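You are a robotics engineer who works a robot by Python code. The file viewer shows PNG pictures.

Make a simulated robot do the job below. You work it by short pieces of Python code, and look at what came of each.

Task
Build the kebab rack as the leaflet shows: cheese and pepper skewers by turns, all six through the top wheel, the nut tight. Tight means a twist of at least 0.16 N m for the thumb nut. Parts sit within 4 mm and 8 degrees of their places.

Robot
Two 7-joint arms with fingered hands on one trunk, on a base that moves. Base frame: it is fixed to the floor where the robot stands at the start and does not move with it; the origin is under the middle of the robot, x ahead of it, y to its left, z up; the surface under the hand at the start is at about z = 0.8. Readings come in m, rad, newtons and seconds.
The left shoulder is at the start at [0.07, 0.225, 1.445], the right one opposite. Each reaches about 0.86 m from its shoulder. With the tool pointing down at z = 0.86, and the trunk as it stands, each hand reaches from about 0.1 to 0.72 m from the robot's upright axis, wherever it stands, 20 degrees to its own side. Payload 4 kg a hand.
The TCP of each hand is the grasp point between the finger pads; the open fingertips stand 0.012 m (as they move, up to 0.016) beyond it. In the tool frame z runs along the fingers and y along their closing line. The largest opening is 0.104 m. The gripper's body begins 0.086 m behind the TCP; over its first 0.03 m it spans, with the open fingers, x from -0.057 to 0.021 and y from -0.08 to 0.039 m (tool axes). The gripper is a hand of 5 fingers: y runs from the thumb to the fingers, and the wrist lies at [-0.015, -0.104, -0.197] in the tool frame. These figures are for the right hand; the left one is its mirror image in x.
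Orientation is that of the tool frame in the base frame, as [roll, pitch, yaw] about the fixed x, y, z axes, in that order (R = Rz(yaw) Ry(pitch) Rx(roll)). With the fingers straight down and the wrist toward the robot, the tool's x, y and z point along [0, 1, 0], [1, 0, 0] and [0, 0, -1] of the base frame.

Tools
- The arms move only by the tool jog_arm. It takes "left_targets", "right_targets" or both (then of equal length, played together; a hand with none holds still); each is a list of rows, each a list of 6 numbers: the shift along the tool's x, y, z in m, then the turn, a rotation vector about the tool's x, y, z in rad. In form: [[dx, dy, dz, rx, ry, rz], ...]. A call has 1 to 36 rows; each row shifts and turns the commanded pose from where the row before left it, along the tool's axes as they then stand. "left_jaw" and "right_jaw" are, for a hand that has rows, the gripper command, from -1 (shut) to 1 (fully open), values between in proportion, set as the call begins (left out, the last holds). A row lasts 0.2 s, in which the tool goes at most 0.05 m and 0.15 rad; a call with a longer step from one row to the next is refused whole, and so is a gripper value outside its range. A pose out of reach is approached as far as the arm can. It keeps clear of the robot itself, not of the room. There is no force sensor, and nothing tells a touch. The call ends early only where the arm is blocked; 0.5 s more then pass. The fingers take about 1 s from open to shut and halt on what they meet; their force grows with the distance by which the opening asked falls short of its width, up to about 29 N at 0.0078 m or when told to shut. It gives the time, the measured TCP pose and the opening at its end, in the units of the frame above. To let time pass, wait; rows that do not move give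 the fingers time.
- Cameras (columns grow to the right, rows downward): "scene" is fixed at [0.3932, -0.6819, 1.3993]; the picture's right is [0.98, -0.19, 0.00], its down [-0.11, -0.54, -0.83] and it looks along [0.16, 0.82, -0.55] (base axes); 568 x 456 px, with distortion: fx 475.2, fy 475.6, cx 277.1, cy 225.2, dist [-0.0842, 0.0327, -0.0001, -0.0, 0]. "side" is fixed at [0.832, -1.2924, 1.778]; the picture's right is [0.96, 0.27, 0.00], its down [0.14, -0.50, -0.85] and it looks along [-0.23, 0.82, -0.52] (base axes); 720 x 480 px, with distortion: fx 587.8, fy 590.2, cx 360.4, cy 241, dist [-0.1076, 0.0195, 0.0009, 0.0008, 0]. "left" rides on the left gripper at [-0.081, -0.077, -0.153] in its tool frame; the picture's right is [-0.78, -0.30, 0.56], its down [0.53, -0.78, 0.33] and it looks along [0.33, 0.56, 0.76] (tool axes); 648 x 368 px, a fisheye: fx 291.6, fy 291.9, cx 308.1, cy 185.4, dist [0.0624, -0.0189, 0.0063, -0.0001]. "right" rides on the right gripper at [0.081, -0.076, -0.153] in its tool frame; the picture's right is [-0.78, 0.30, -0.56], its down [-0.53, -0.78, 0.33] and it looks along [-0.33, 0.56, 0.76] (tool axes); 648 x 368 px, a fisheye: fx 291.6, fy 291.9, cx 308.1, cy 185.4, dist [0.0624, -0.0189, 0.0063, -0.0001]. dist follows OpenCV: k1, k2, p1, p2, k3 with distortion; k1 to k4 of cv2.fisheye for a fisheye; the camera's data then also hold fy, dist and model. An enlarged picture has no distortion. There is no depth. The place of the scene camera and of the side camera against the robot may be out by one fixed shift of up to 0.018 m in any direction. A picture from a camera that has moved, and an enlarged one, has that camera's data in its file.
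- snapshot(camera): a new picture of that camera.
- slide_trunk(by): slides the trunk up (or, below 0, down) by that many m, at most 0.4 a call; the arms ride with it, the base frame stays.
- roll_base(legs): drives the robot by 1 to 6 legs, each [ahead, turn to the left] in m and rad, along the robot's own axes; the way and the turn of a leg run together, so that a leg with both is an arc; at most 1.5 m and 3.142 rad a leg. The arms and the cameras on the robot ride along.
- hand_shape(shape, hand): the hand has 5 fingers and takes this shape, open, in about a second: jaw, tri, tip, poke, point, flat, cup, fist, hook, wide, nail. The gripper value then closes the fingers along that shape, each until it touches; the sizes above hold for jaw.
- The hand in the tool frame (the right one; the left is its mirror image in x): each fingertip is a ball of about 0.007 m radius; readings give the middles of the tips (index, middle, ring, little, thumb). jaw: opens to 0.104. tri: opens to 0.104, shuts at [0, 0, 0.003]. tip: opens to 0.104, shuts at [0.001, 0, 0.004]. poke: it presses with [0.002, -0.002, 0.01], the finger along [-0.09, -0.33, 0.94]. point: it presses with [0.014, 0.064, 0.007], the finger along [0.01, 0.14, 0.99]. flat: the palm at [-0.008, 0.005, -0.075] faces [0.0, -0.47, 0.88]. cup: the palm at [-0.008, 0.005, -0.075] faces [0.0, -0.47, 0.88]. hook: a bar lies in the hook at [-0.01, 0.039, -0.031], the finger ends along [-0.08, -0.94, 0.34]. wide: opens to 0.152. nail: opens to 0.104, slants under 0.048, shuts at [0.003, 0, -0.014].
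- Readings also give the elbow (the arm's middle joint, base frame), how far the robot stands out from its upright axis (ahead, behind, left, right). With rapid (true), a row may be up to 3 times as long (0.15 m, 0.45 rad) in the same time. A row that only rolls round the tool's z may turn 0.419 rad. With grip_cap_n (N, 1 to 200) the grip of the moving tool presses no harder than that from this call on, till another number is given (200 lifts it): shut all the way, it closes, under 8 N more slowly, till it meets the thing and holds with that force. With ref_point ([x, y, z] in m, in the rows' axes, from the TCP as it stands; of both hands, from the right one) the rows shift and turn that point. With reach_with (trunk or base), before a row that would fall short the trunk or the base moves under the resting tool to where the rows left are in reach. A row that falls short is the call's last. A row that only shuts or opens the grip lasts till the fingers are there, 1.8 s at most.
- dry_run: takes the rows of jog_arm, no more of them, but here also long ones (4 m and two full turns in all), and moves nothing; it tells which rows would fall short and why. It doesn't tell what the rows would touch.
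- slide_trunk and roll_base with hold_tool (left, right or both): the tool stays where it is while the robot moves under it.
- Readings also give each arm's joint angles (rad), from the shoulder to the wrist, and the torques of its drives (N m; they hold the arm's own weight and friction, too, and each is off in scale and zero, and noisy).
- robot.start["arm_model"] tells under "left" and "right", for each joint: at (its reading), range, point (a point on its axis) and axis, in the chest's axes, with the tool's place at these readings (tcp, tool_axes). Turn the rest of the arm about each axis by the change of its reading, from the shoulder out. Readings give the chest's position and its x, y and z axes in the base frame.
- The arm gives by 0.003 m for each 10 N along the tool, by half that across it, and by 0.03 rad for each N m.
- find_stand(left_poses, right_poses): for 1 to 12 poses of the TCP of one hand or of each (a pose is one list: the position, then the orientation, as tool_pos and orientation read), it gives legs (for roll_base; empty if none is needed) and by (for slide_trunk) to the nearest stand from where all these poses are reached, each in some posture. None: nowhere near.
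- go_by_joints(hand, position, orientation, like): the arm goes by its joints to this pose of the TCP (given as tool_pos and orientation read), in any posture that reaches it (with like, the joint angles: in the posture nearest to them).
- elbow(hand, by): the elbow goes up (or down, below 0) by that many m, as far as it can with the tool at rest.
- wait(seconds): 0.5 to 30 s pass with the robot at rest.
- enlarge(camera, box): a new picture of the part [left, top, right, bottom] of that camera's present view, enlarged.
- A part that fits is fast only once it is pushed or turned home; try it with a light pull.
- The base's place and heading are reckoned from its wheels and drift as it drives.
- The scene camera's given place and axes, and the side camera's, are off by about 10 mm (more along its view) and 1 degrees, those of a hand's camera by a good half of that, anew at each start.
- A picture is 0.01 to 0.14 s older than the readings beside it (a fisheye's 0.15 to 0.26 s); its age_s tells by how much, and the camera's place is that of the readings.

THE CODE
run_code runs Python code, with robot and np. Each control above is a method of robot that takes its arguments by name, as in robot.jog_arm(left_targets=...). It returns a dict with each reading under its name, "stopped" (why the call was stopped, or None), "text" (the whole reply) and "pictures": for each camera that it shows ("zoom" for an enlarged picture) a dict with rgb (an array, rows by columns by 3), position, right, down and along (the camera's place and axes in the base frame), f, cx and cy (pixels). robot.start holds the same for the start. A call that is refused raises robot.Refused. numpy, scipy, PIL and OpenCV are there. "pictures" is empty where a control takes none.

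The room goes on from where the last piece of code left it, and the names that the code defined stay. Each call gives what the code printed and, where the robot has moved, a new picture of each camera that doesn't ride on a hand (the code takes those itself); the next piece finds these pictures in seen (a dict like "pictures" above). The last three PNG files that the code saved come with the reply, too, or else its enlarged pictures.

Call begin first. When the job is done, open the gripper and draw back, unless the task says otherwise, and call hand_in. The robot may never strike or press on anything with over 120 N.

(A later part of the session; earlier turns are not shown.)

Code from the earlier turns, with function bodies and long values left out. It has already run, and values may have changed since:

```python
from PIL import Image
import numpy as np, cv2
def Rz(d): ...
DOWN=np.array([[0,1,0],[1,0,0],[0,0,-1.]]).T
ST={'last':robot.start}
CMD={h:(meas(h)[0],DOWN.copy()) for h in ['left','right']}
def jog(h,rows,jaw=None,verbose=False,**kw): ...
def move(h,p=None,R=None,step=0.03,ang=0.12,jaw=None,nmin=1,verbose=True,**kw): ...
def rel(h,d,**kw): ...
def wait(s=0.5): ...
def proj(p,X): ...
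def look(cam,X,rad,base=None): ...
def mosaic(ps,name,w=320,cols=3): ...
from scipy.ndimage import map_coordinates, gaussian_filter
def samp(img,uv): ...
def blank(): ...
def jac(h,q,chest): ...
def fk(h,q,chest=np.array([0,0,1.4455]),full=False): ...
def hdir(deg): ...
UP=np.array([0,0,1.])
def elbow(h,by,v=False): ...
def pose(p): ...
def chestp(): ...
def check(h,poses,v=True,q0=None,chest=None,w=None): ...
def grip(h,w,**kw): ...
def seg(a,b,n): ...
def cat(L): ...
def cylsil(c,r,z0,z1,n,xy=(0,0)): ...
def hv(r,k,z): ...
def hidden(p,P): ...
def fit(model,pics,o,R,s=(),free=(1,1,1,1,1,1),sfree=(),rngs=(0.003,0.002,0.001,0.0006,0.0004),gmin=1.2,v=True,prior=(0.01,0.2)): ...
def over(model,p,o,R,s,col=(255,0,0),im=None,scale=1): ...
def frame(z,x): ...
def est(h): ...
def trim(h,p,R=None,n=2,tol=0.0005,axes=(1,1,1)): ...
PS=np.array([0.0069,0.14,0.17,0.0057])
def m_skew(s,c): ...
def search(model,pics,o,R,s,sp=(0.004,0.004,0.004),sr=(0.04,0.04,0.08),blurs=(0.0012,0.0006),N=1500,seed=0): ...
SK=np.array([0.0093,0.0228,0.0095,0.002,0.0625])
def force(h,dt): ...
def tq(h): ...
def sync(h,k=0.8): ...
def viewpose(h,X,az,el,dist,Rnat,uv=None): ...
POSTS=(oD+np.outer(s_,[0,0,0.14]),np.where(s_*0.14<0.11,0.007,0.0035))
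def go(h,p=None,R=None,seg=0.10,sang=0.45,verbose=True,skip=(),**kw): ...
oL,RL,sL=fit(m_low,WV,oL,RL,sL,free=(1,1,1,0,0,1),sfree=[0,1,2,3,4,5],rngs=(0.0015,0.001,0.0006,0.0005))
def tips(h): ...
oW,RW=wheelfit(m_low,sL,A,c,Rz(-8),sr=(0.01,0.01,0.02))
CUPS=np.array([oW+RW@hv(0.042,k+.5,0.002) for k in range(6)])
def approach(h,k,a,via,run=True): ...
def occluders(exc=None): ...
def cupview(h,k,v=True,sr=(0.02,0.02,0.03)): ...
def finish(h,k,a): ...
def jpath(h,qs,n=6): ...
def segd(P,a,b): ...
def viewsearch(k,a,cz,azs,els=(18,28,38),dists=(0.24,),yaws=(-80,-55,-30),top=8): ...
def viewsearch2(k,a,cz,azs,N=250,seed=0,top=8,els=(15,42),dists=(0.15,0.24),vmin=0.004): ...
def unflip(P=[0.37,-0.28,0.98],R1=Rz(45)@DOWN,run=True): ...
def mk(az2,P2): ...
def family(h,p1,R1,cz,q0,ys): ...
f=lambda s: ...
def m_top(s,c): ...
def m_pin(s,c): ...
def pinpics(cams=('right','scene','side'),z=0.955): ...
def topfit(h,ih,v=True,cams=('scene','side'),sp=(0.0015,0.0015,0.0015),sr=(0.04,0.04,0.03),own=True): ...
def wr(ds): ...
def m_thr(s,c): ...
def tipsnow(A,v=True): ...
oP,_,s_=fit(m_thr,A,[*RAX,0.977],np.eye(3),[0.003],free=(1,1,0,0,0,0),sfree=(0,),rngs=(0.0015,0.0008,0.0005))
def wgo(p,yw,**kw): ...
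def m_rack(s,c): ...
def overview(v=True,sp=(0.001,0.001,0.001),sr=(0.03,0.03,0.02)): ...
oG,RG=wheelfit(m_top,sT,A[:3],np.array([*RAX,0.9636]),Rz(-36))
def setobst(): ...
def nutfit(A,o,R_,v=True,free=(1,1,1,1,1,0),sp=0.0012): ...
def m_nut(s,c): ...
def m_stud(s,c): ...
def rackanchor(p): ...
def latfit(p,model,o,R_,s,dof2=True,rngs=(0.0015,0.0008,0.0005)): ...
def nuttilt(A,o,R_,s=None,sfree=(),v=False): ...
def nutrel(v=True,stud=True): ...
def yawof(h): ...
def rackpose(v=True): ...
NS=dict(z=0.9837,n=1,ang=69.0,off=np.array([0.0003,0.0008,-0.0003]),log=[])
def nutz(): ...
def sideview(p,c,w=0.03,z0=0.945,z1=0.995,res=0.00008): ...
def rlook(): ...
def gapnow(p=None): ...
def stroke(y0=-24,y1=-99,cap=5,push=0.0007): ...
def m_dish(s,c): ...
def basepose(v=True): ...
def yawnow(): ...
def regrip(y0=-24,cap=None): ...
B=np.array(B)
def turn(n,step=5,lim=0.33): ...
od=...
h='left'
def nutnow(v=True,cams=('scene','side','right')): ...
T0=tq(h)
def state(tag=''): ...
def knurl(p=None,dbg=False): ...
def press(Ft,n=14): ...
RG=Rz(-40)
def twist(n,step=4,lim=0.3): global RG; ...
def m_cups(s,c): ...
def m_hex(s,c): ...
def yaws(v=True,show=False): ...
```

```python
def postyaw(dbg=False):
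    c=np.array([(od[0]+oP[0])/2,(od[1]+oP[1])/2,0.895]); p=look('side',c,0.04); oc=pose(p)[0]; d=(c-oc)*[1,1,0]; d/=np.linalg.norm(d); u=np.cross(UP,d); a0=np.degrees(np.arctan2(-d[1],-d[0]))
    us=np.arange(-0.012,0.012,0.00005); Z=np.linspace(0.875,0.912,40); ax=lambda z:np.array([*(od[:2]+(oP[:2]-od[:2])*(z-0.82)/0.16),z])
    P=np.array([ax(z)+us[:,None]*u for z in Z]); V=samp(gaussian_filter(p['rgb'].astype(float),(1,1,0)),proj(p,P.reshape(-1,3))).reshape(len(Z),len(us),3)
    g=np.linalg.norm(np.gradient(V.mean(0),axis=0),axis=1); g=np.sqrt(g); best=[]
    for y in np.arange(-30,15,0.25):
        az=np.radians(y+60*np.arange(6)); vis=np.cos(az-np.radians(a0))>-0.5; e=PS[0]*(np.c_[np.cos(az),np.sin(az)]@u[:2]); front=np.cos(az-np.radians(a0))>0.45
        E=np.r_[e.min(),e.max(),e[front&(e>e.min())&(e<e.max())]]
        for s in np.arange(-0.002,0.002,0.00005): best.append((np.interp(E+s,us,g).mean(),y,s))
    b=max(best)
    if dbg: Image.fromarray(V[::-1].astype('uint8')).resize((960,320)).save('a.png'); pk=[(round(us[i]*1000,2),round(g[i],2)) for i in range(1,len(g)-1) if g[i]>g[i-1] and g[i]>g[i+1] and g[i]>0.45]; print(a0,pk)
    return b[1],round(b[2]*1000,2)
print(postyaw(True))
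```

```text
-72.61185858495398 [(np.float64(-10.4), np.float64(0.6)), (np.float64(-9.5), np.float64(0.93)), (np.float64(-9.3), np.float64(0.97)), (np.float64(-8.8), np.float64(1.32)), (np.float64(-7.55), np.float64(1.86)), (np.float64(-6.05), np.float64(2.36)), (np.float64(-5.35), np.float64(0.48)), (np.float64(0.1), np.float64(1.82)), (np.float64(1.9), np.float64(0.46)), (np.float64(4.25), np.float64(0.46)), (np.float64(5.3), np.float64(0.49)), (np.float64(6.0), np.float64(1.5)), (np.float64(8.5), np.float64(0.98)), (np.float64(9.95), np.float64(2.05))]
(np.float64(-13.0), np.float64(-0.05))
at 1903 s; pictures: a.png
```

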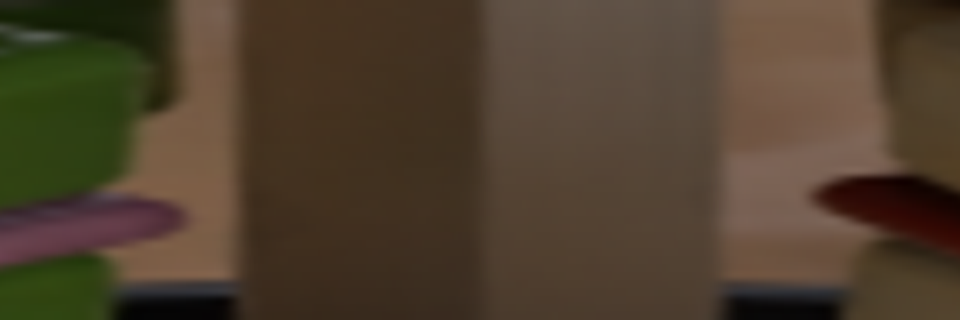

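```python
KN=dict(k0=knurl()[0],kk=0.0)
def report(t=None):
    global RG
    yw=yawnow(); base=np.array([np.polyval(np.polyfit(np.arange(8),B[:,j],1),(-24.7-yw)/5-1) for j in range(7)]); t=tq(h) if t is None else t
    F=force(h,t-base); on=nutnow(False); k,s=knurl(); KN['kk']+=(k-KN['k0']+9)%15-9; KN['k0']=k
    oG[:2]=on[:2]; _,RG,_=rackpose(False); RG=frame(UP,RG[:,0]); tp=tips(h)
    A=[look('scene',oW,0.075),look('side',oW,0.09)]
    for p in A: p['hands']=p['hands']+[occluders()]
    ol,Rl,_=fit(m_cups,A,[od[0],od[1],oW[2]],Rz(KN.get('yl',-9.2)),[0],free=(1,1,0,0,0,1),rngs=(0.0015,0.001,0.0006),v=False); KN['yl']=np.degrees(np.arctan2(Rl[1,0],Rl[0,0]))
    print(f"hand {yw:6.1f} nut {KN['kk']:6.1f} top {np.degrees(np.arctan2(RG[1,0],RG[0,0]))+30:.1f} post {postyaw()[0]:.1f} low {KN['yl']:.1f} off axis {((on-od)[:2]*1000).round(1)} F {F[:3].round(1)} M {F[3:].round(2)} q7 {t[6]:.2f}",tp)
    return F,on,tp
def twist(n,step=4):
    for i in range(n):
        pc,Rc=CMD[h]; cc=pc+0.0016*Rc[:,1]; move(h,cc+Rz(-step)@(pc-cc),Rz(-step)@Rc,verbose=False,nmin=1); t1=tq(h); wait(); F,on,tp=report((t1+tq(h))/2)
        if abs(tp[6])>5.5 or np.hypot(*F[:2])>12 or np.hypot(*(on-od)[:2])>0.005 or est(h)[0][2]<NS['z']+0.008: print('halt'); return False
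    return True
report(); twist(4)
mosaic([sideview(rlook(),oP,z0=0.955,z1=1.005),look('left',[*oP[:2],0.98],0.035),look('scene',[*oP[:2],0.98],0.04)],'a.png',550,3)
```

```text
hand  -56.1 nut    0.0 top -14.1 post -13.0 low -8.9 off axis [-1.4 -1.2] F [-0.3 -0.2 28.4] M [-0.07 -0.06  0.18] q7 -0.36 [ -8.   12.3   3.2   8.7   8.3   3.4  -2.9 -11.8   3.1]
hand  -59.8 nut   -1.1 top -14.6 post -14.0 low -8.7 off axis [-1.4 -0.9] F [-0.3  1.6 30.2] M [-0.15 -0.2   0.32] q7 -0.39 [ -7.9  11.9   3.1   8.5   8.3   1.4  -4.1 -11.8   2.5]
hand  -63.9 nut   -1.3 top -15.2 post -14.5 low -8.9 off axis [-1.4 -1.1] F [ 0.8  0.4 29. ] M [-0.15 -0.    0.2 ] q7 -0.38 [ -7.8  10.5   3.    9.4   7.5   3.1  -4.8 -12.1   2.8]
hand  -67.9 nut   -1.9 top -15.3 post -14.8 low -8.9 off axis [-1.2 -0.2] F [ 0.5  0.3 28.5] M [-0.01 -0.24  0.35] q7 -0.34 [ -7.8  10.5   3.    8.8   7.8   2.1  -4.2 -11.7   3.1]
hand  -72.0 nut   -2.0 top -15.3 post -14.5 low -9.0 off axis [-1.5 -0.4] F [ 0.7  1.2 30.1] M [-0.13 -0.21  0.29] q7 -0.31 [ -7.4  10.3   2.6   8.6   9.2   3.3  -4.  -12.5   2.8]
at 1908 s; pictures: scene, side, a.png
```

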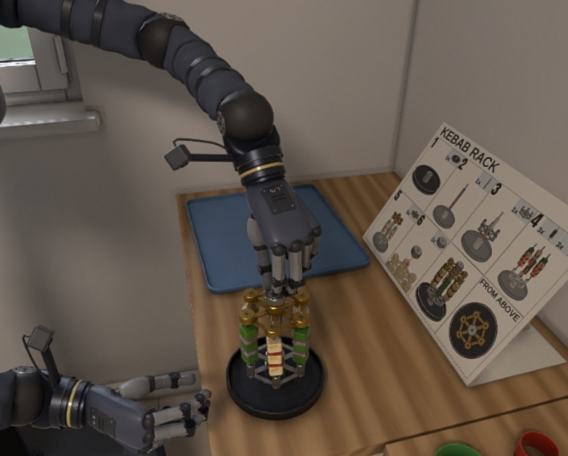

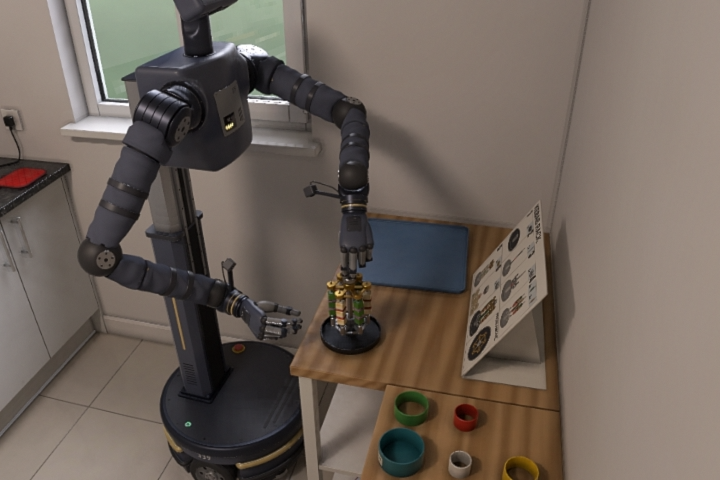

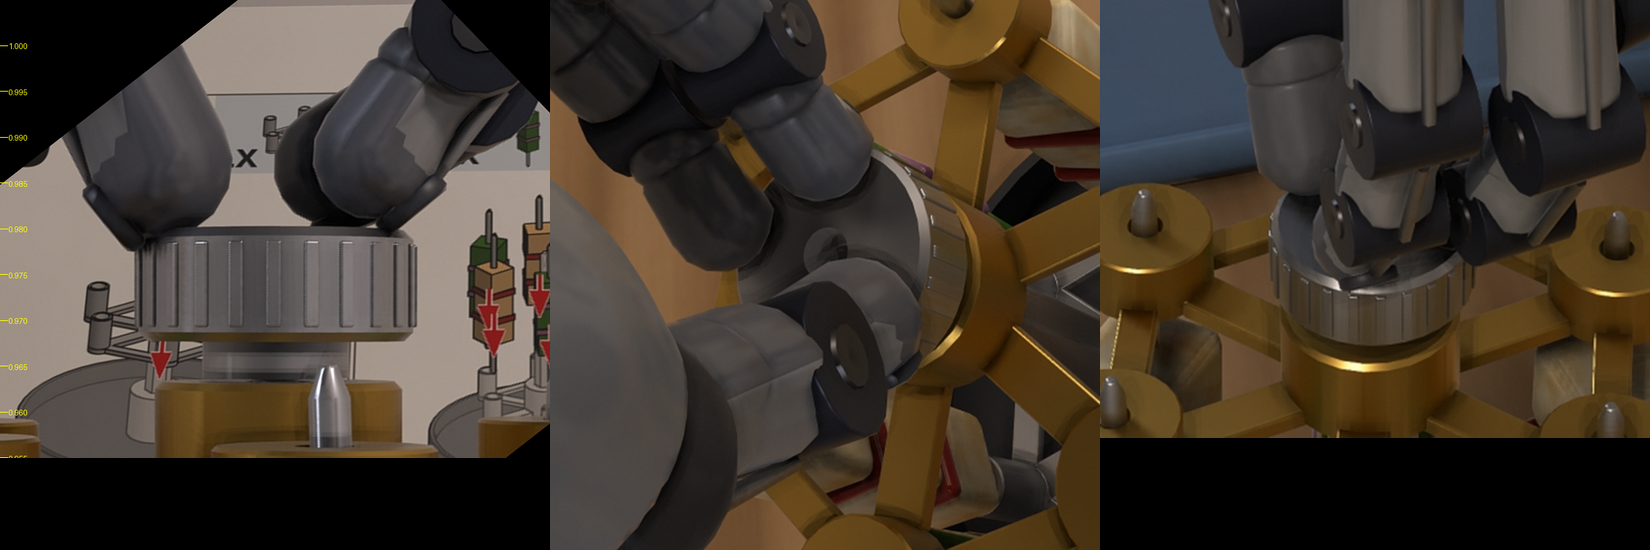

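```python
h='left'
for i in range(3):
    pc,Rc=CMD[h]; move(h,pc,Rz(4)@Rc,verbose=False); wait(); report()
for i in range(8):
    rel(h,[0,0,0.004],step=0.002,verbose=False); wait()
    F=force(h,tq(h)-B[-1]); pe=est(h)[0]
    if pe[2]>NS['z']+0.0145: break
report(); sync(h,1.0)
grip(h,0.039,grip_cap_n=6); wait()
def place(y0,dz=-0.0025,dx=0.0):
    on=nutnow(False); R1=Rz(y0)@DOWN; P=np.array([on[0],on[1],NS['z']+dz])+dx*R1[:,0]-0.0003*R1[:,1]
    CMD[h]=(est(h)[0],CMD[h][1]); go(h,[P[0],P[1],max(CMD[h][0][2],P[2])],R1,step=0.004,ang=0.1,skip=('obst',),verbose=False); trim(h,CMD[h][0].copy(),R1,n=2,tol=0.0007)
    rel(h,[0,0,P[2]-est(h)[0][2]],step=0.003,verbose=False); trim(h,P,R1,n=3,tol=0.0007); return P
P=place(-48); T0=tq(h); report()
grip(h,0,grip_cap_n=6); wait(); jog(h,[[0]*6]*2,jaw=-1,grip_cap_n=10); wait(); report()
def stwist(n,step=4,thr=4.5):
    for i in range(n):
        pc,Rc=CMD[h]; move(h,pc,Rz(-step)@Rc,verbose=False,nmin=1); t1=tq(h); F,on,tp=report(t1)
        if abs(tp[6])>thr or np.hypot(*F[:2])>6 or np.hypot(*(on-od)[:2])>0.004: print('halt'); return False
    return True
stwist(8); grip(h,0.039,grip_cap_n=6); wait(); report()
mosaic([sideview(rlook(),oP,z0=0.955,z1=1.005),look('left',[*oP[:2],0.98],0.035),look('scene',[*oP[:2],0.98],0.04)],'a.png',550,3)
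```

```text
hand  -68.1 nut   -1.1 top -15.1 post -14.2 low -8.8 off axis [-1.4 -0.5] F [ 0.6  0.6 29.6] M [-0.2   0.02  0.03] q7 -0.26 [ -7.4  10.3   2.6   8.9   7.7   2.2  -3.2 -11.8   3.1]
hand  -64.4 nut   -1.1 top -14.9 post -14.0 low -8.9 off axis [-1.2 -0.4] F [-0.  -1.1 28.7] M [-0.09 -0.02  0.07] q7 -0.31 [ -8.3   8.6   3.7   8.3   9.2   2.8  -1.3 -12.6   2.8]
hand  -60.2 nut   -0.6 top -14.9 post -13.8 low -9.1 off axis [-0.1 -0.3] F [-1.2  0.2 27.2] M [-0.02  0.13  0.01] q7 -0.29 [ -8.3  12.1   1.    8.6   5.7   1.1  -0.7 -11.2   1.8]
hand  -60.2 nut   -0.1 top -14.7 post -13.8 low -8.9 off axis [-0.2 -0.1] F [-1.6  0.7  0.3] M [-0.1  -0.3   0.11] q7 0.07 [ -8.4  12.2   4.8   9.   10.7   4.    0.  -12.9   2.9]
trim left left over mm [ 0.8  0.2 -0.4]
trim left left over mm [-0.4 -2.1 -0.8]
hand  -48.2 nut   -0.2 top -14.6 post -14.0 low -9.0 off axis [-0.2 -0.4] F [-1.2  0.9  0.4] M [-0.12 -0.19  0.06] q7 0.04 [ -8.6  27.1   4.2   8.8  26.3   4.4   0.4 -28.4   3.4]
hand  -48.2 nut   -0.3 top -14.4 post -13.5 low -9.0 off axis [-0.5 -0.2] F [-1.   0.3  0.9] M [-0.03 -0.16  0.1 ] q7 0.02 [ -9.   17.9   3.8   8.4  17.8   3.8   0.2 -18.2   3.1]
hand  -52.2 nut   -1.9 top -16.0 post -14.8 low -9.1 off axis [-0.1 -0.4] F [-0.7  0.4 -2.7] M [ 0.01 -0.2   0.22] q7 -0.02 [ -9.   17.9   3.8   8.4  17.8   3.8  -0.8 -18.7   3. ]
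hand  -56.4 nut   -2.1 top -16.2 post -14.8 low -9.1 off axis [-0.5 -0.3] F [0.3 0.4 0. ] M [ 0.09 -0.23  0.26] q7 0.00 [ -8.7  19.4   5.7   8.8  18.1   4.3  -2.  -19.4   3.4]
hand  -60.1 nut    3.5 top -16.4 post -15.0 low -9.1 off axis [-0.5 -0.3] F [0.3 2.3 1.3] M [-0.11 -0.31  0.28] q7 0.01 [ -8.7  19.4   5.7   8.4  17.6   4.6  -3.  -18.5   3.3]
hand  -63.9 nut   -2.8 top -16.7 post -15.5 low -9.3 off axis [-0.6 -0.7] F [1.  2.5 1.1] M [-0.05 -0.25  0.31] q7 0.00 [ -8.7  19.4   5.7   8.4  17.6   4.6  -3.  -18.5   3.3]
hand  -67.7 nut   -3.0 top -16.8 post -16.0 low -10.2 off axis [-0.5 -0.6] F [1.4 1.  1. ] M [-0.   -0.17  0.38] q7 -0.11 [ -8.7  19.4   5.7   8.4  17.6   4.6  -3.  -18.5   3.3]
hand  -71.7 nut   -4.0 top -16.8 post -16.2 low -9.4 off axis [-0.6 -0.5] F [2.6 2.5 0.1] M [-0.09 -0.31  0.39] q7 0.02 [-10.   19.1   3.7   9.1  16.1   3.9   4.  -18.1   3.3]
hand  -76.0 nut   -3.7 top -16.7 post -16.0 low -9.6 off axis [-1.  -0.6] F [ 3.9  1.5 -0.2] M [-0.2  -0.3   0.36] q7 0.05 [-10.   19.1   3.7   9.1  16.1   3.9   2.2 -19.7   3. ]
hand  -80.0 nut   -3.6 top -16.5 post -15.8 low -9.7 off axis [-1.5 -0.3] F [5.  1.5 1.9] M [-0.33 -0.31  0.38] q7 0.07 [ -8.9  19.4   3.6   9.1  16.1   3.9  -0.5 -19.4   3.3]
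hand  -80.4 nut   -1.8 top -15.0 post -14.0 low -9.8 off axis [-0.6 -0.4] F [-0.3  0.8  1.1] M [-0.15 -0.18  0.15] q7 0.03 [ -8.7  26.7   4.1   7.9  27.4   4.4  -0.1 -28.3   2.8]
at 1941 s; pictures: scene, side, a.png
```

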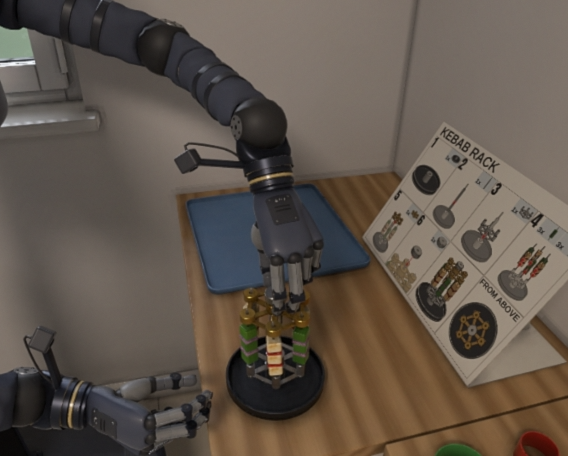

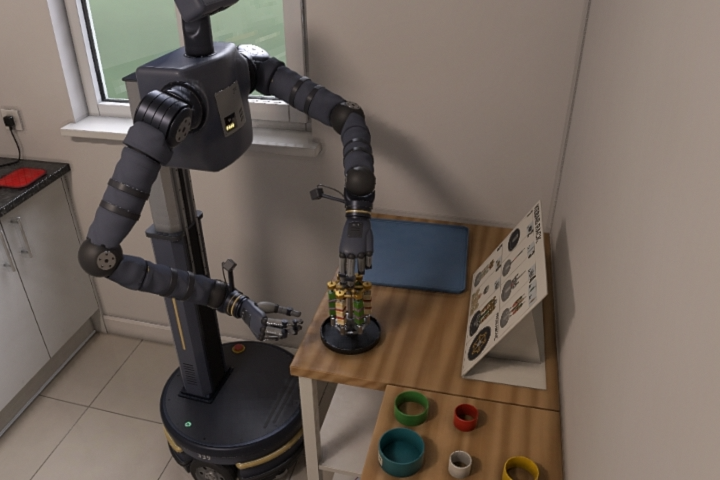

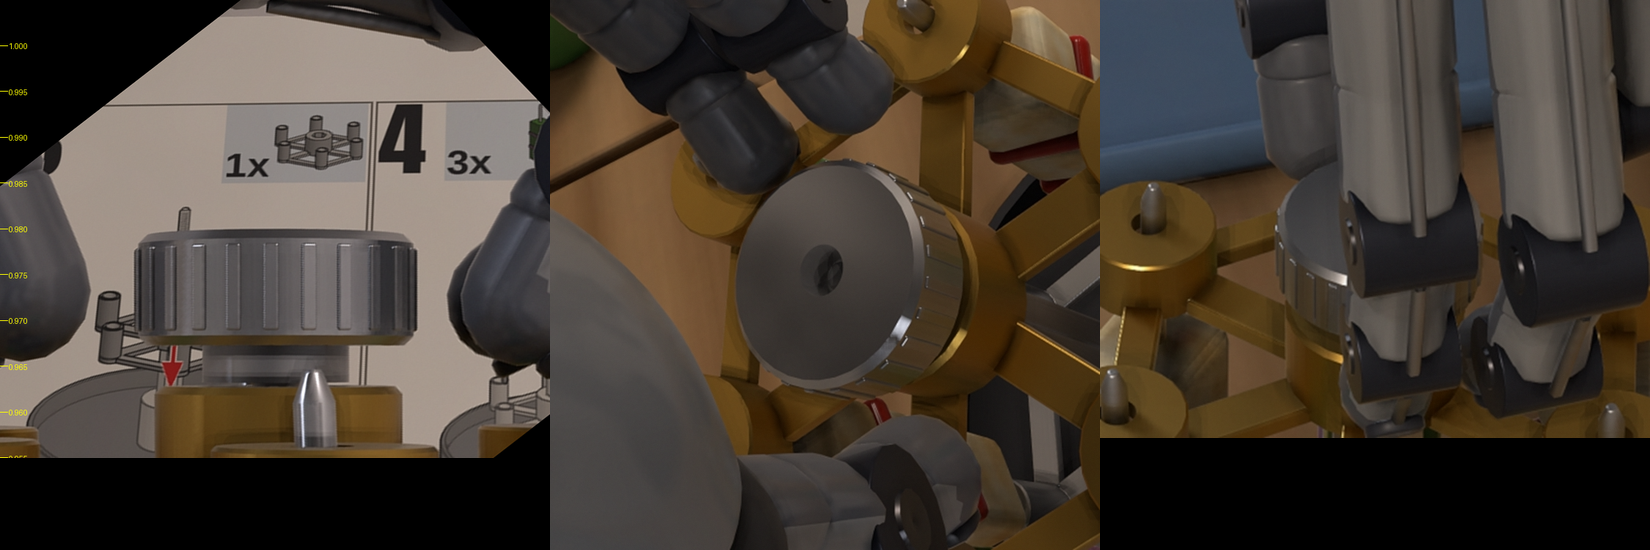

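```python
q=np.array(ST['last']['left_joint angles']); p,R,pts,axs=fk('left',q,chestp(),True)
for i in range(7): print(i+1,'axis in tool',(R.T@axs[i]).round(2),'point in tool',(R.T@(pts[i]-p)).round(3),'world axis',axs[i].round(2))
_,_,J,_=jac('left',q,chestp()); W=1/np.array([0.2,0.25,0.1,0.1,0.025,0.025,0.025])
A_=np.vstack([J.T*W[:,None],np.c_[np.zeros((3,3)),np.eye(3)/0.15]]); G_=np.linalg.pinv(A_)[:,:7]*W
print('resolution',(G_@J.T).round(2)); print('Mz weights',G_[5].round(2)); print('noise',np.sqrt(((G_/W)**2).sum(1)).round(3)); blank()
```

```text
1 axis in tool [-0.17  0.99 -0.  ] point in tool [-0.357 -0.436 -0.354] world axis [ 0. -1. -0.]
2 axis in tool [ 0.34  0.06 -0.94] point in tool [-0.346 -0.505 -0.354] world axis [ 0.35 -0.    0.94]
3 axis in tool [-0.91 -0.24 -0.35] point in tool [-0.256 -0.481 -0.319] world axis [-0.93  0.09  0.34]
4 axis in tool [-0.34 -0.06  0.94] point in tool [-0.052 -0.405 -0.24 ] world axis [-0.35 -0.   -0.94]
5 axis in tool [-0.16 -0.98 -0.12] point in tool [-0.018 -0.311 -0.222] world axis [-0.32  0.94  0.12]
6 axis in tool [-0.98  0.17 -0.13] point in tool [ 0.015 -0.104 -0.197] world axis [-0.93 -0.33  0.13]
7 axis in tool [-0.  -0.6 -0.8] point in tool [ 0.015 -0.071 -0.153] world axis [-0.1   0.59  0.8 ]
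resolution [[ 1.   -0.    0.   -1.04 -1.38  0.8 ]
 [-0.    1.   -0.    2.41  1.26 -0.58]
 [ 0.   -0.    1.    0.24  0.4  -0.23]
 [ 0.   -0.   -0.    0.52 -0.19  0.07]
 [-0.   -0.    0.   -0.19  0.7   0.18]
 [-0.    0.   -0.    0.07  0.18  0.85]]
Mz weights [-0.    0.02 -0.03  0.21 -0.71 -0.03  1.41]
noise [0.275 0.395 0.307 0.068 0.056 0.045]
at 1941 s; pictures: a.png
```

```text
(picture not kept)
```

```python
h='left'
def avg(n=6):
    T_=[tq(h)]
    for i in range(n-1): wait(0.5); T_.append(tq(h))
    return np.array(T_)
def wrench(dt,pm=0.5):
    p,R,J,_=jac(h,np.array(ST['last'][h+'_joint angles']),chestp()); W=1/np.array([0.2,0.25,0.1,0.1,0.025,0.025,0.025])
    A_=np.vstack([J.T*W[:,None],np.c_[np.zeros((3,3)),np.eye(3)/pm]]); return np.linalg.lstsq(A_,np.r_[-np.array(dt)*W,0,0,0],rcond=None)[0]
def tighten(cap,n,y0=-50):
    place(y0); report()
    grip(h,0,grip_cap_n=6); wait(); jog(h,[[0]*6]*2,jaw=-1,grip_cap_n=cap); wait(); report()
    stwist(n); T1=avg(5); report()
    grip(h,0.039,grip_cap_n=6); wait(); T2=avg(8); report()
    for pm in (0.15,0.5): print('prior',pm,'mean wrench',wrench(T1.mean(0)-T2.mean(0),pm).round(2),'each Mz',[round(wrench(t-T2.mean(0),pm)[5],2) for t in T1])
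tighten(12,5)
mosaic([sideview(rlook(),oP,z0=0.955,z1=1.005),look('left',[*oP[:2],0.98],0.035),look('scene',[*oP[:2],0.98],0.04)],'a.png',550,3)
```

```text
trim left left over mm [0.1 0.  0.1]
trim left left over mm [-0.7 -0.5 -0.5]
hand  -50.2 nut   -1.7 top -15.0 post -14.0 low -9.6 off axis [-0.3  1. ] F [-2.   1.3  0.9] M [-0.12 -0.41  0.2 ] q7 0.01 [ -8.7  26.7   4.1   7.9  27.4   4.4  -0.1 -28.3   2.8]
hand  -49.7 nut   -6.5 top -14.4 post -13.5 low -9.7 off axis [-0.1  2.2] F [-0.5 -0.9 -0.6] M [ 0.06 -0.13  0.13] q7 0.00 [ -8.8  16.4   5.5   9.   15.6   3.1   1.2 -21.3   2.3]
hand  -53.7 nut   -6.4 top -15.2 post -14.5 low -9.3 off axis [-0.3  1.6] F [-1.4 -1.5 -0. ] M [ 0.07 -0.35  0.33] q7 -0.11 [ -9.4  17.6   5.8   9.   15.6   3.1   1.  -21.1   4.1]
hand  -57.6 nut   -6.6 top -15.5 post -14.8 low -9.7 off axis [-0.3  1.4] F [-1.7 -1.6  0.2] M [ 0.   -0.44  0.36] q7 -0.12 [ -9.4  17.6   5.8   9.   15.6   3.1  -1.9 -19.4   2.6]
hand  -61.5 nut   -7.5 top -16.0 post -14.8 low -10.5 off axis [-0.3  0.9] F [-1.7 -1.1  1. ] M [-0.03 -0.41  0.39] q7 -0.15 [ -9.6  17.1   5.5   9.3  15.1   2.7  -3.8 -20.3   3.1]
hand  -65.6 nut   -8.8 top -16.5 post -15.5 low -10.4 off axis [-0.2  1.3] F [ 0.1 -2.3  1.1] M [ 0.1  -0.25  0.39] q7 -0.17 [ -8.8  17.3   4.7   9.3  15.1   2.7  -3.8 -20.3   3.1]
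hand  -69.4 nut   -4.1 top -16.8 post -16.0 low -9.8 off axis [-0.5  1. ] F [ 1.8 -1.3  1.8] M [ 0.08 -0.39  0.43] q7 -0.07 [ -9.8  16.4   5.3   9.3  15.1   2.7   4.  -18.9   1.7]
hand  -69.8 nut   -3.1 top -15.6 post -14.8 low -9.7 off axis [-1.1  1.2] F [ 2.7 -1.2  2. ] M [-0.05 -0.18  0.19] q7 0.03 [ -9.9  17.    5.1   9.3  14.3   4.4   1.6 -19.3   3. ]
hand  -69.9 nut   -1.3 top -14.6 post -13.8 low -9.6 off axis [-0.5 -0.3] F [-0.7  0.3  0.7] M [-0.02 -0.16  0.13] q7 0.02 [ -8.7  26.9   4.3   8.6  27.1   4.    0.5 -26.4   3.2]
prior 0.15 mean wrench [ 3.68 -2.1   1.35  0.08  0.01  0.15] each Mz [np.float64(0.27), np.float64(0.18), np.float64(0.2), np.float64(0.06), np.float64(0.03)]
prior 0.5 mean wrench [ 3.73 -2.4   1.33  0.14  0.01  0.16] each Mz [np.float64(0.34), np.float64(0.19), np.float64(0.24), np.float64(0.03), np.float64(0.02)]
at 1965 s; pictures: scene, side, a.png
```

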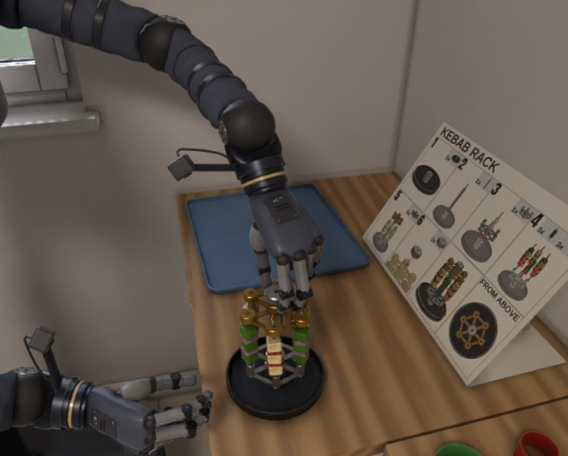

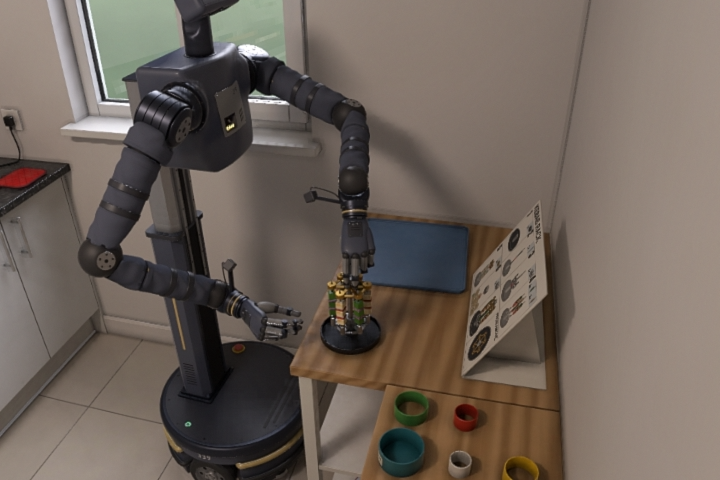

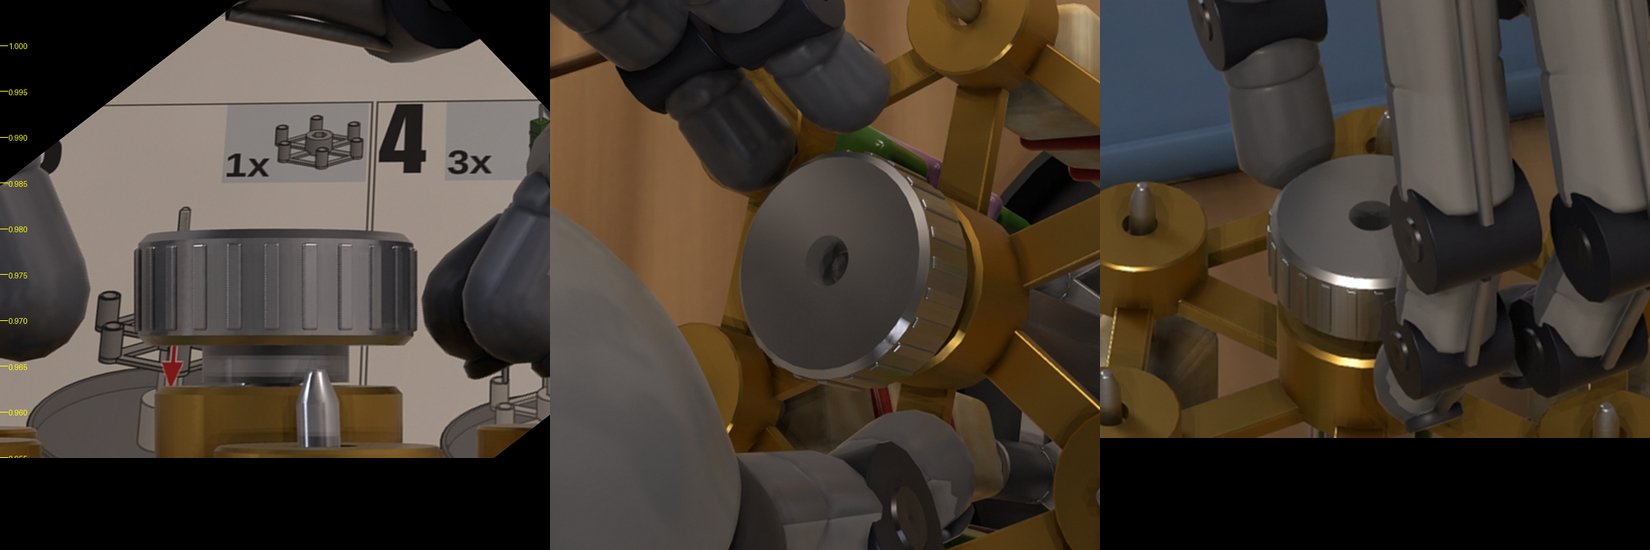

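```python
h='left'
place(-66); report()
grip(h,0,grip_cap_n=4); wait(); report()
for i in range(6):
    y=postyaw()[0]
    if y>-9.9: break
    on=nutnow(False); e=(od-on)[:2]; pc,Rc=CMD[h]
    move(h,pc+[0.5*e[0],0.5*e[1],0],Rz(min(2.0,-9.2-y))@Rc,verbose=False); wait(); report()
grip(h,0.039,grip_cap_n=4); wait(); report()
rel(h,[0,0,0.035],step=0.005,verbose=False); wait(2); report()
mosaic([look('scene',[0.495,-0.215,0.89],0.14),look('side',[0.495,-0.215,0.88],0.17)],'a.png',750,2)
```

```text
trim left left over mm [-0.3  0.6 -0.1]
trim left left over mm [-0.4  0.5 -0.3]
hand  -66.0 nut   -1.3 top -14.6 post -13.8 low -9.6 off axis [-0.3 -0.3] F [-1.2  0.6  0.7] M [-0.06 -0.22  0.13] q7 0.04 [ -8.7  26.9   4.3   8.6  27.1   4.    0.5 -26.4   3.2]
hand  -66.0 nut   -1.4 top -14.3 post -13.8 low -9.6 off axis [-0.5  2.3] F [-1.5  0.1  0.3] M [-0.07 -0.35  0.18] q7 0.04 [ -9.9  17.7   3.4   8.7  18.2   4.8   0.3 -22.4   2.7]
hand  -63.9 nut   -0.8 top -13.8 post -13.0 low -9.6 off axis [-0.2  0.9] F [-1.9  0.2  1.5] M [ 0.01 -0.36  0.21] q7 0.02 [ -9.9  17.7   3.4   8.7  18.2   4.8   0.3 -22.4   2.7]
hand  -62.1 nut    0.9 top -12.4 post -13.0 low -9.8 off axis [-0.1 -0.1] F [-0.7  0.   0.7] M [ 0.06 -0.11  0.05] q7 0.07 [ -9.9  17.7   3.4   8.7  18.2   4.8   0.3 -22.4   2.7]
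hand  -59.9 nut    1.1 top -12.3 post -12.8 low -9.6 off axis [0.1 0.3] F [-1.2  0.3  0.4] M [-0.15 -0.31  0.15] q7 0.02 [ -9.9  17.7   3.4   8.7  18.2   4.8   0.3 -22.7   2. ]
hand  -58.1 nut    4.2 top -9.9 post -12.8 low -9.7 off axis [-0.1 -0.3] F [-1.7  0.6  1.1] M [ 0.06 -0.22  0.13] q7 0.05 [ -9.9  17.7   3.4   8.7  18.2   4.8   0.3 -22.7   2. ]
hand  -56.1 nut    4.9 top -8.5 post -12.8 low -9.7 off axis [ 0.2 -0.2] F [-1.3  0.9  0.2] M [-0.09 -0.22  0.13] q7 0.02 [ -9.9  17.7   3.4   8.7  18.2   4.8   0.3 -22.7   2. ]
hand  -54.1 nut    4.7 top -7.8 post -12.8 low -9.8 off axis [-0.4  0.2] F [-1.3  0.8  0.4] M [-0.05 -0.27  0.13] q7 0.05 [ -9.9  17.7   3.4   8.7  18.2   4.8   0.3 -20.9   2.9]
hand  -54.1 nut    5.8 top -7.7 post -12.8 low -9.7 off axis [-0.3  0.9] F [-0.9 -0.3  0.3] M [ 0.08 -0.15  0.12] q7 0.03 [ -9.   27.1   3.4   7.8  26.5   3.7   0.1 -26.6   3.1]
hand  -54.1 nut    5.6 top -7.7 post -12.8 low -9.7 off axis [-0.3  0.8] F [-1.1 -0.3 -0.9] M [-0.01 -0.2   0.09] q7 0.05 [ -9.   27.1   3.4   7.8  26.5   3.7   0.1 -26.6   3.1]
at 1982 s; pictures: scene, side, a.png
```

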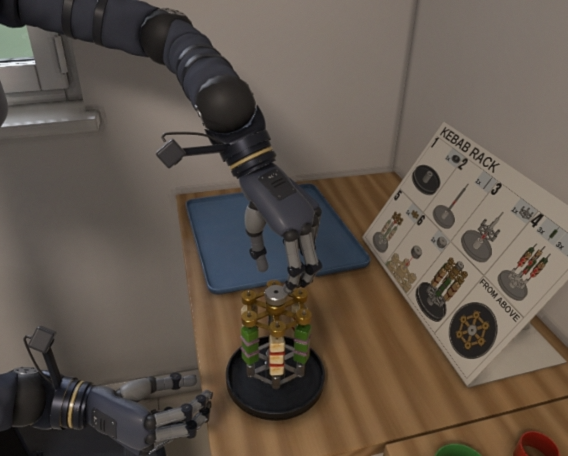

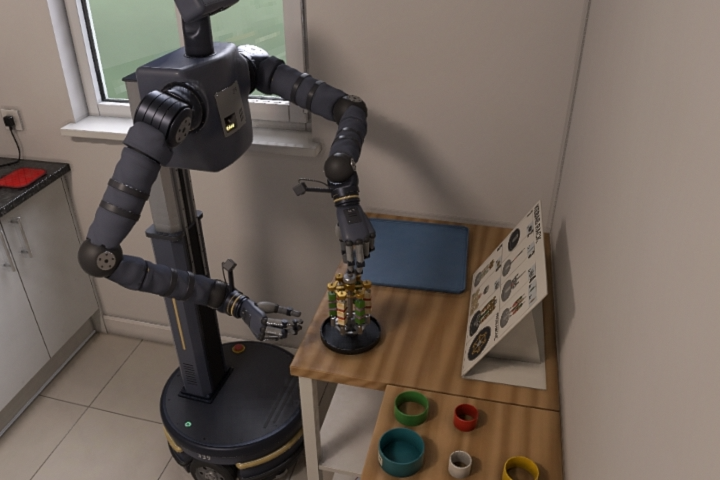

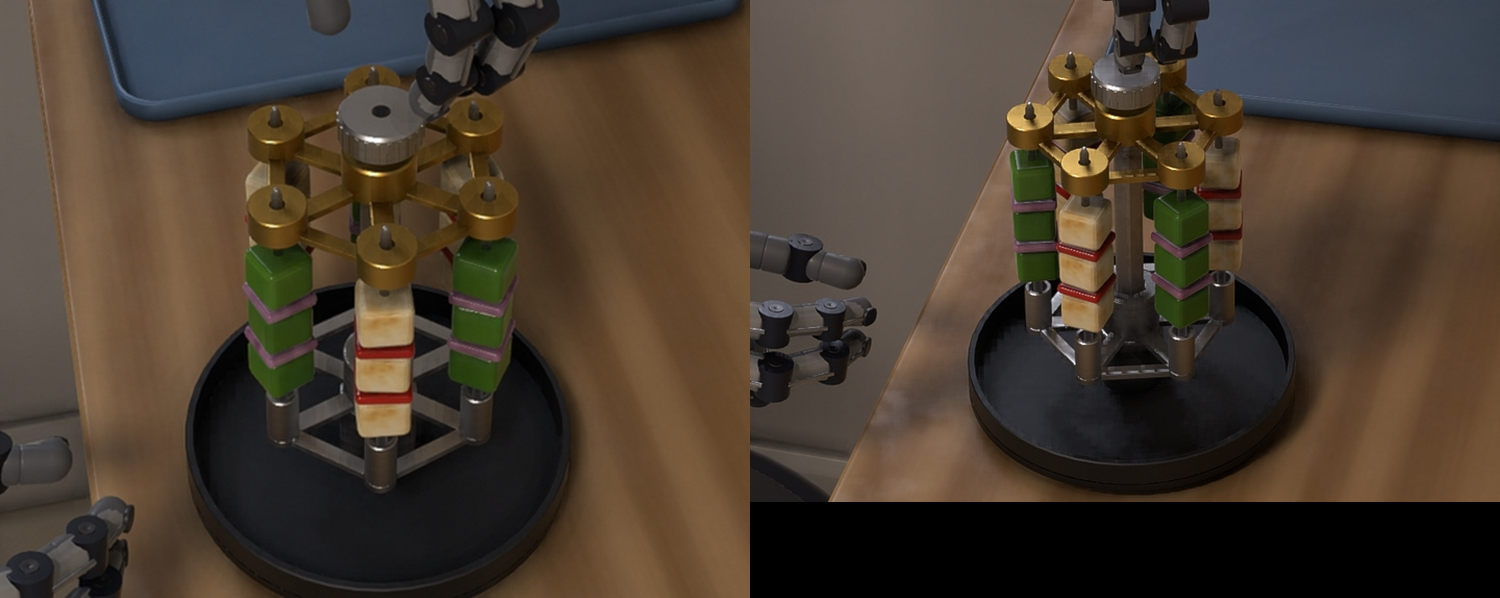

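```python
print(postyaw(True))
```

```text
-72.65390644389386 [(np.float64(-11.6), np.float64(1.35)), (np.float64(-11.5), np.float64(1.34)), (np.float64(-11.0), np.float64(0.94)), (np.float64(-9.9), np.float64(0.82)), (np.float64(-7.95), np.float64(0.47)), (np.float64(-6.7), np.float64(1.55)), (np.float64(-6.1), np.float64(2.15)), (np.float64(-0.5), np.float64(1.61)), (np.float64(1.3), np.float64(0.49)), (np.float64(4.15), np.float64(0.55)), (np.float64(5.15), np.float64(0.61)), (np.float64(6.4), np.float64(1.28)), (np.float64(7.75), np.float64(1.58)), (np.float64(10.7), np.float64(0.5)), (np.float64(11.45), np.float64(0.74))]
(np.float64(-12.75), np.float64(-0.2))
at 1982 s; pictures: a.png
```

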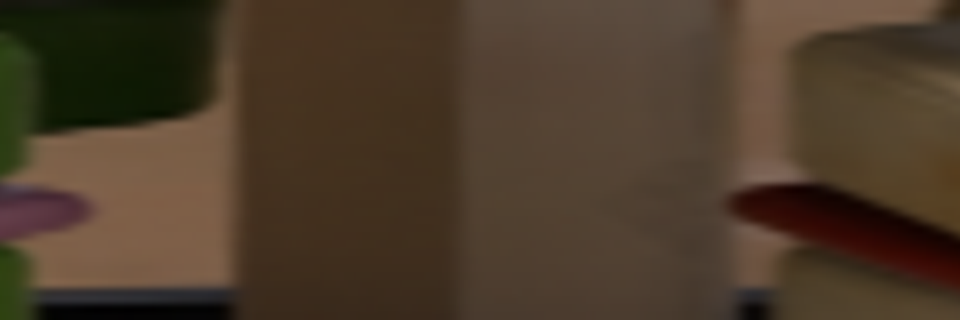

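```python
h='left'; sync(h,1.0)
go(h,[0.54,-0.10,1.02],Rz(-55)@DOWN,verbose=False); elbow(h,-0.08)
VPf=viewpose('left',np.array([*od[:2],0.89]),100,22,0.24,Rz(-55)@DOWN); print(VPf[0]); 
grip(h,0.015); sh,G,q,tr=check(h,[(VPf[0]+[0.01,0.02,0.03],VPf[1]),VPf]); assert sh<0.002 and G['obst']>0.015 and G['table']>0.03
go(h,VPf[0]+[0.01,0.02,0.03],VPf[1],seg=0.04,sang=0.25,verbose=False); go(h,*VPf); wait()
YC=KN['yl']+30; CN=[np.array([*(od[:2]+0.042*hdir(YC+60*k)[:2]),CUPS[k][2]]) for k in range(6)]
def occ2(exc):
    P=[POSTS[0]]; r=[POSTS[1]-0.001]
    for k in range(6):
        if k!=exc: P.append(CN[k]*[1,1,0]+np.outer(np.linspace(0.878,0.929,10),UP)); r.append(np.full(10,0.0105))
        P.append([CN[k]*[1,1,0]+[0,0,0.9535]]); r.append([0.009])
    return np.vstack(P),np.concatenate(r)
def skewnow(k,cams=('right','left','scene','side'),v=False):
    c=CN[k]*[1,1,0]+[0,0,0.9035]; A=[]
    for cam in cams:
        p=look(cam,c,{'side':0.09,'scene':0.075}.get(cam,0.06))
        if p is None: continue
        p['hands']=p['hands']+[occ2(k)]; p['mask']=lambda P:(P[:,2]>0.864)&(P[:,2]<0.946); A.append(p)
    o,R_=search(m_skew,A,c,frame(UP,hdir(YC+60*k+SPIN.get(k,5))),SK,sp=(0.0008,0.0008,0.0004),sr=(0.01,0.01,0.12)); o,R_,_=fit(m_skew,A,o,R_,SK,rngs=(0.001,0.0006),v=v,prior=(0.002,0.03))
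    sp=(np.degrees(np.arctan2(R_[1,0],R_[0,0]))-YC-60*k+45)%90-45; SPIN[k]=sp
    print(f'skewer {k}: middle off',((o-c)*1000).round(1),'lean',np.degrees(R_[:2,2]).round(1),'spin',round(sp,1)); return o,R_,A
SPIN={}; RES=[skewnow(k,v=True) for k in range(6)]
ims=[]
for cam,rad in (('left',0.1),('scene',0.11),('right',0.1)):
    p=look(cam,[*od[:2],0.9],rad); im=None
    for k in range(6):
        q=dict(p); q['hands']=p['hands']+[occ2(k)]; im=over(m_skew,q,RES[k][0],RES[k][1],SK,im=im)
    ims.append(im)
mosaic(ims,'a.png',650,3)
```

```text
[ 0.5759 -0.1228  0.903 ]
sim left: short 0.0 margin [1.72 0.41 1.4  0.79 0.86 0.92 1.51] q [ 0.57  0.01 -0.65  0.83  2.   -0.74 -1.49] elbow [0.261 0.216 1.059] {'wall': 53, 'sill': 57, 'table': 83, 'leaf': 185, 'obst': 53, 'arm': 223}
left t=1991.5 p=[ 0.5748 -0.1243  0.9031] err_mm=[-1.1 -1.5  0.1] rot_deg=[ 0.03  0.05 -0.73] w=0.0149 q=[ 0.57 -0.   -0.63  0.81  1.98 -0.77 -1.49] elbow [0.2634, 0.2099, 1.0593] out [0.637, 0.27, 0.308, 0.512]
fit ['17/98:0.13', '27/98:0.07', '14/98:0.26', '18/98:0.18']
skewer 0: middle off [-1.1 -0.9 -0.6] lean [-1.3  0.9] spin 1.4
fit ['7/98:0.10', '50/98:0.06', '12/98:0.25', '11/98:0.22']
skewer 1: middle off [-2.2 -2.1 -1.1] lean [-1.   0.7] spin -4.7
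fit ['49/98:0.07', '45/98:0.11', '10/98:0.25', '6/98:0.38']
skewer 2: middle off [-2.7 -1.8 -0.6] lean [-0.9 -0.8] spin 1.9
fit ['43/98:0.11', '10/98:0.21', '30/98:0.21', '40/98:0.15']
skewer 3: middle off [ 0.1 -1.4 -1.1] lean [-0.8 -0.9] spin 2.9
fit ['39/98:0.14', '12/98:0.17', '29/98:0.20', '36/98:0.16']
skewer 4: middle off [ 0.3 -0.7  0. ] lean [ 0.2 -0.7] spin 1.4
fit ['7/98:0.13', '2/98:0.36', '42/98:0.13', '42/98:0.12']
skewer 5: middle off [ 0.2 -0.  -0.7] lean [-0.3 -1.3] spin 5.2
at 1992 s; pictures: scene, side, a.png
```

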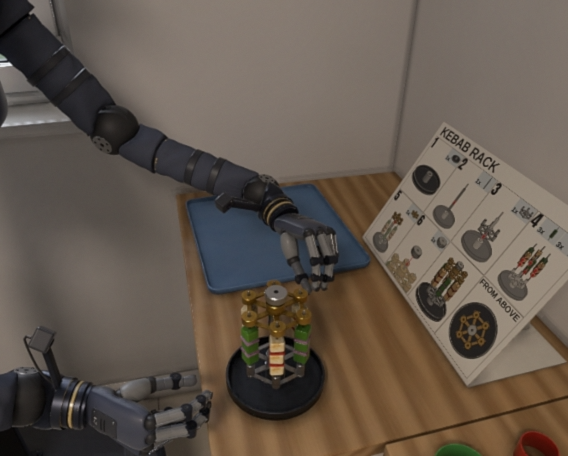

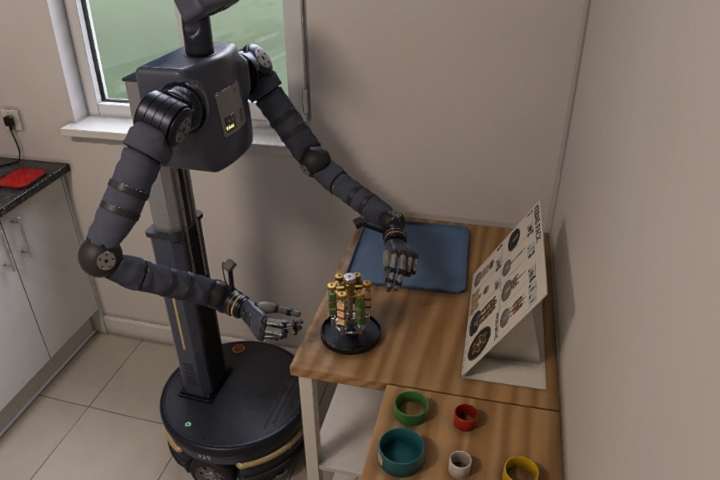

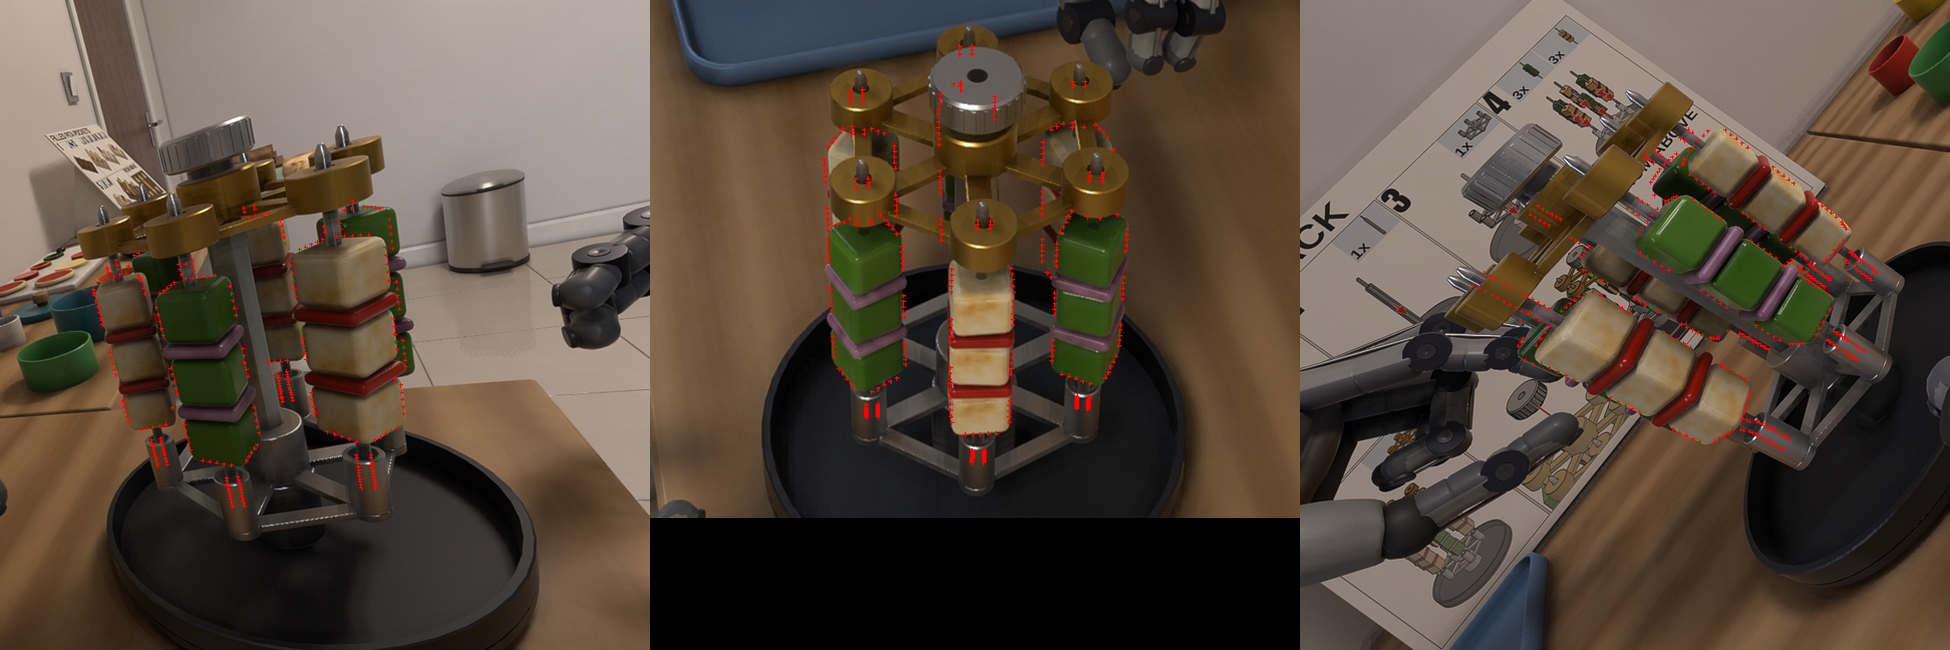

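```python
r=robot.wait(seconds=0.5)
print(r['text'][:2500])
```

```text
time_s: 1992.5
left_tool_pos: [0.575, -0.1239, 0.9028]
left_orientation: [2.365, 0.316, 0.382]
left_width: 0.0149
left_shape: tri
left_fingertips: [[-0.0079, 0.0132, 0.0042], [0.0091, 0.0149, 0.0035], [0.0251, -0.0067, -0.0544], [0.0362, -0.0081, -0.0615], [-0.0001, -0.0147, 0.0025]]
left_joint angles: [0.574, -0.005, -0.632, 0.808, 1.979, -0.766, -1.487]
left_joint torques: [14.91, -3.71, 2.3, 6.76, 0.64, -0.27, 0.02]
left_elbow: [0.2636, 0.2124, 1.0635]
right_tool_pos: [0.3761, -0.2679, 0.865]
right_orientation: [3.06, -1.369, 0.511]
right_width: 0.0232
right_shape: tri
right_fingertips: [[0.0095, 0.0192, 0.0038], [-0.0085, 0.0184, 0.0041], [-0.025, -0.0076, -0.056], [-0.0356, -0.0081, -0.0622], [0.0, -0.0209, 0.0028]]
right_joint angles: [-0.377, 0.714, -0.752, 1.714, 1.627, 1.068, 0.489]
right_joint torques: [0.8, 7.87, 1.93, 6.19, -1.06, 0.7, -0.05]
right_elbow: [-0.0108, -0.4338, 1.0804]
trunk travel left (down, up): [-0.824, 0.116]
robot x, y, heading: [0.0014, 0.0029, 0.001]
stands out: [0.637, 0.27, 0.308, 0.512]
chest position: [-0.0011, -0.0008, 1.3291]
chest axes: [[1.0, 0.0, -0.0001], [0.0, 1.0, 0.0002], [0.0001, -0.0002, 1.0]]
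at 1992 s; pictures: scene, side
```

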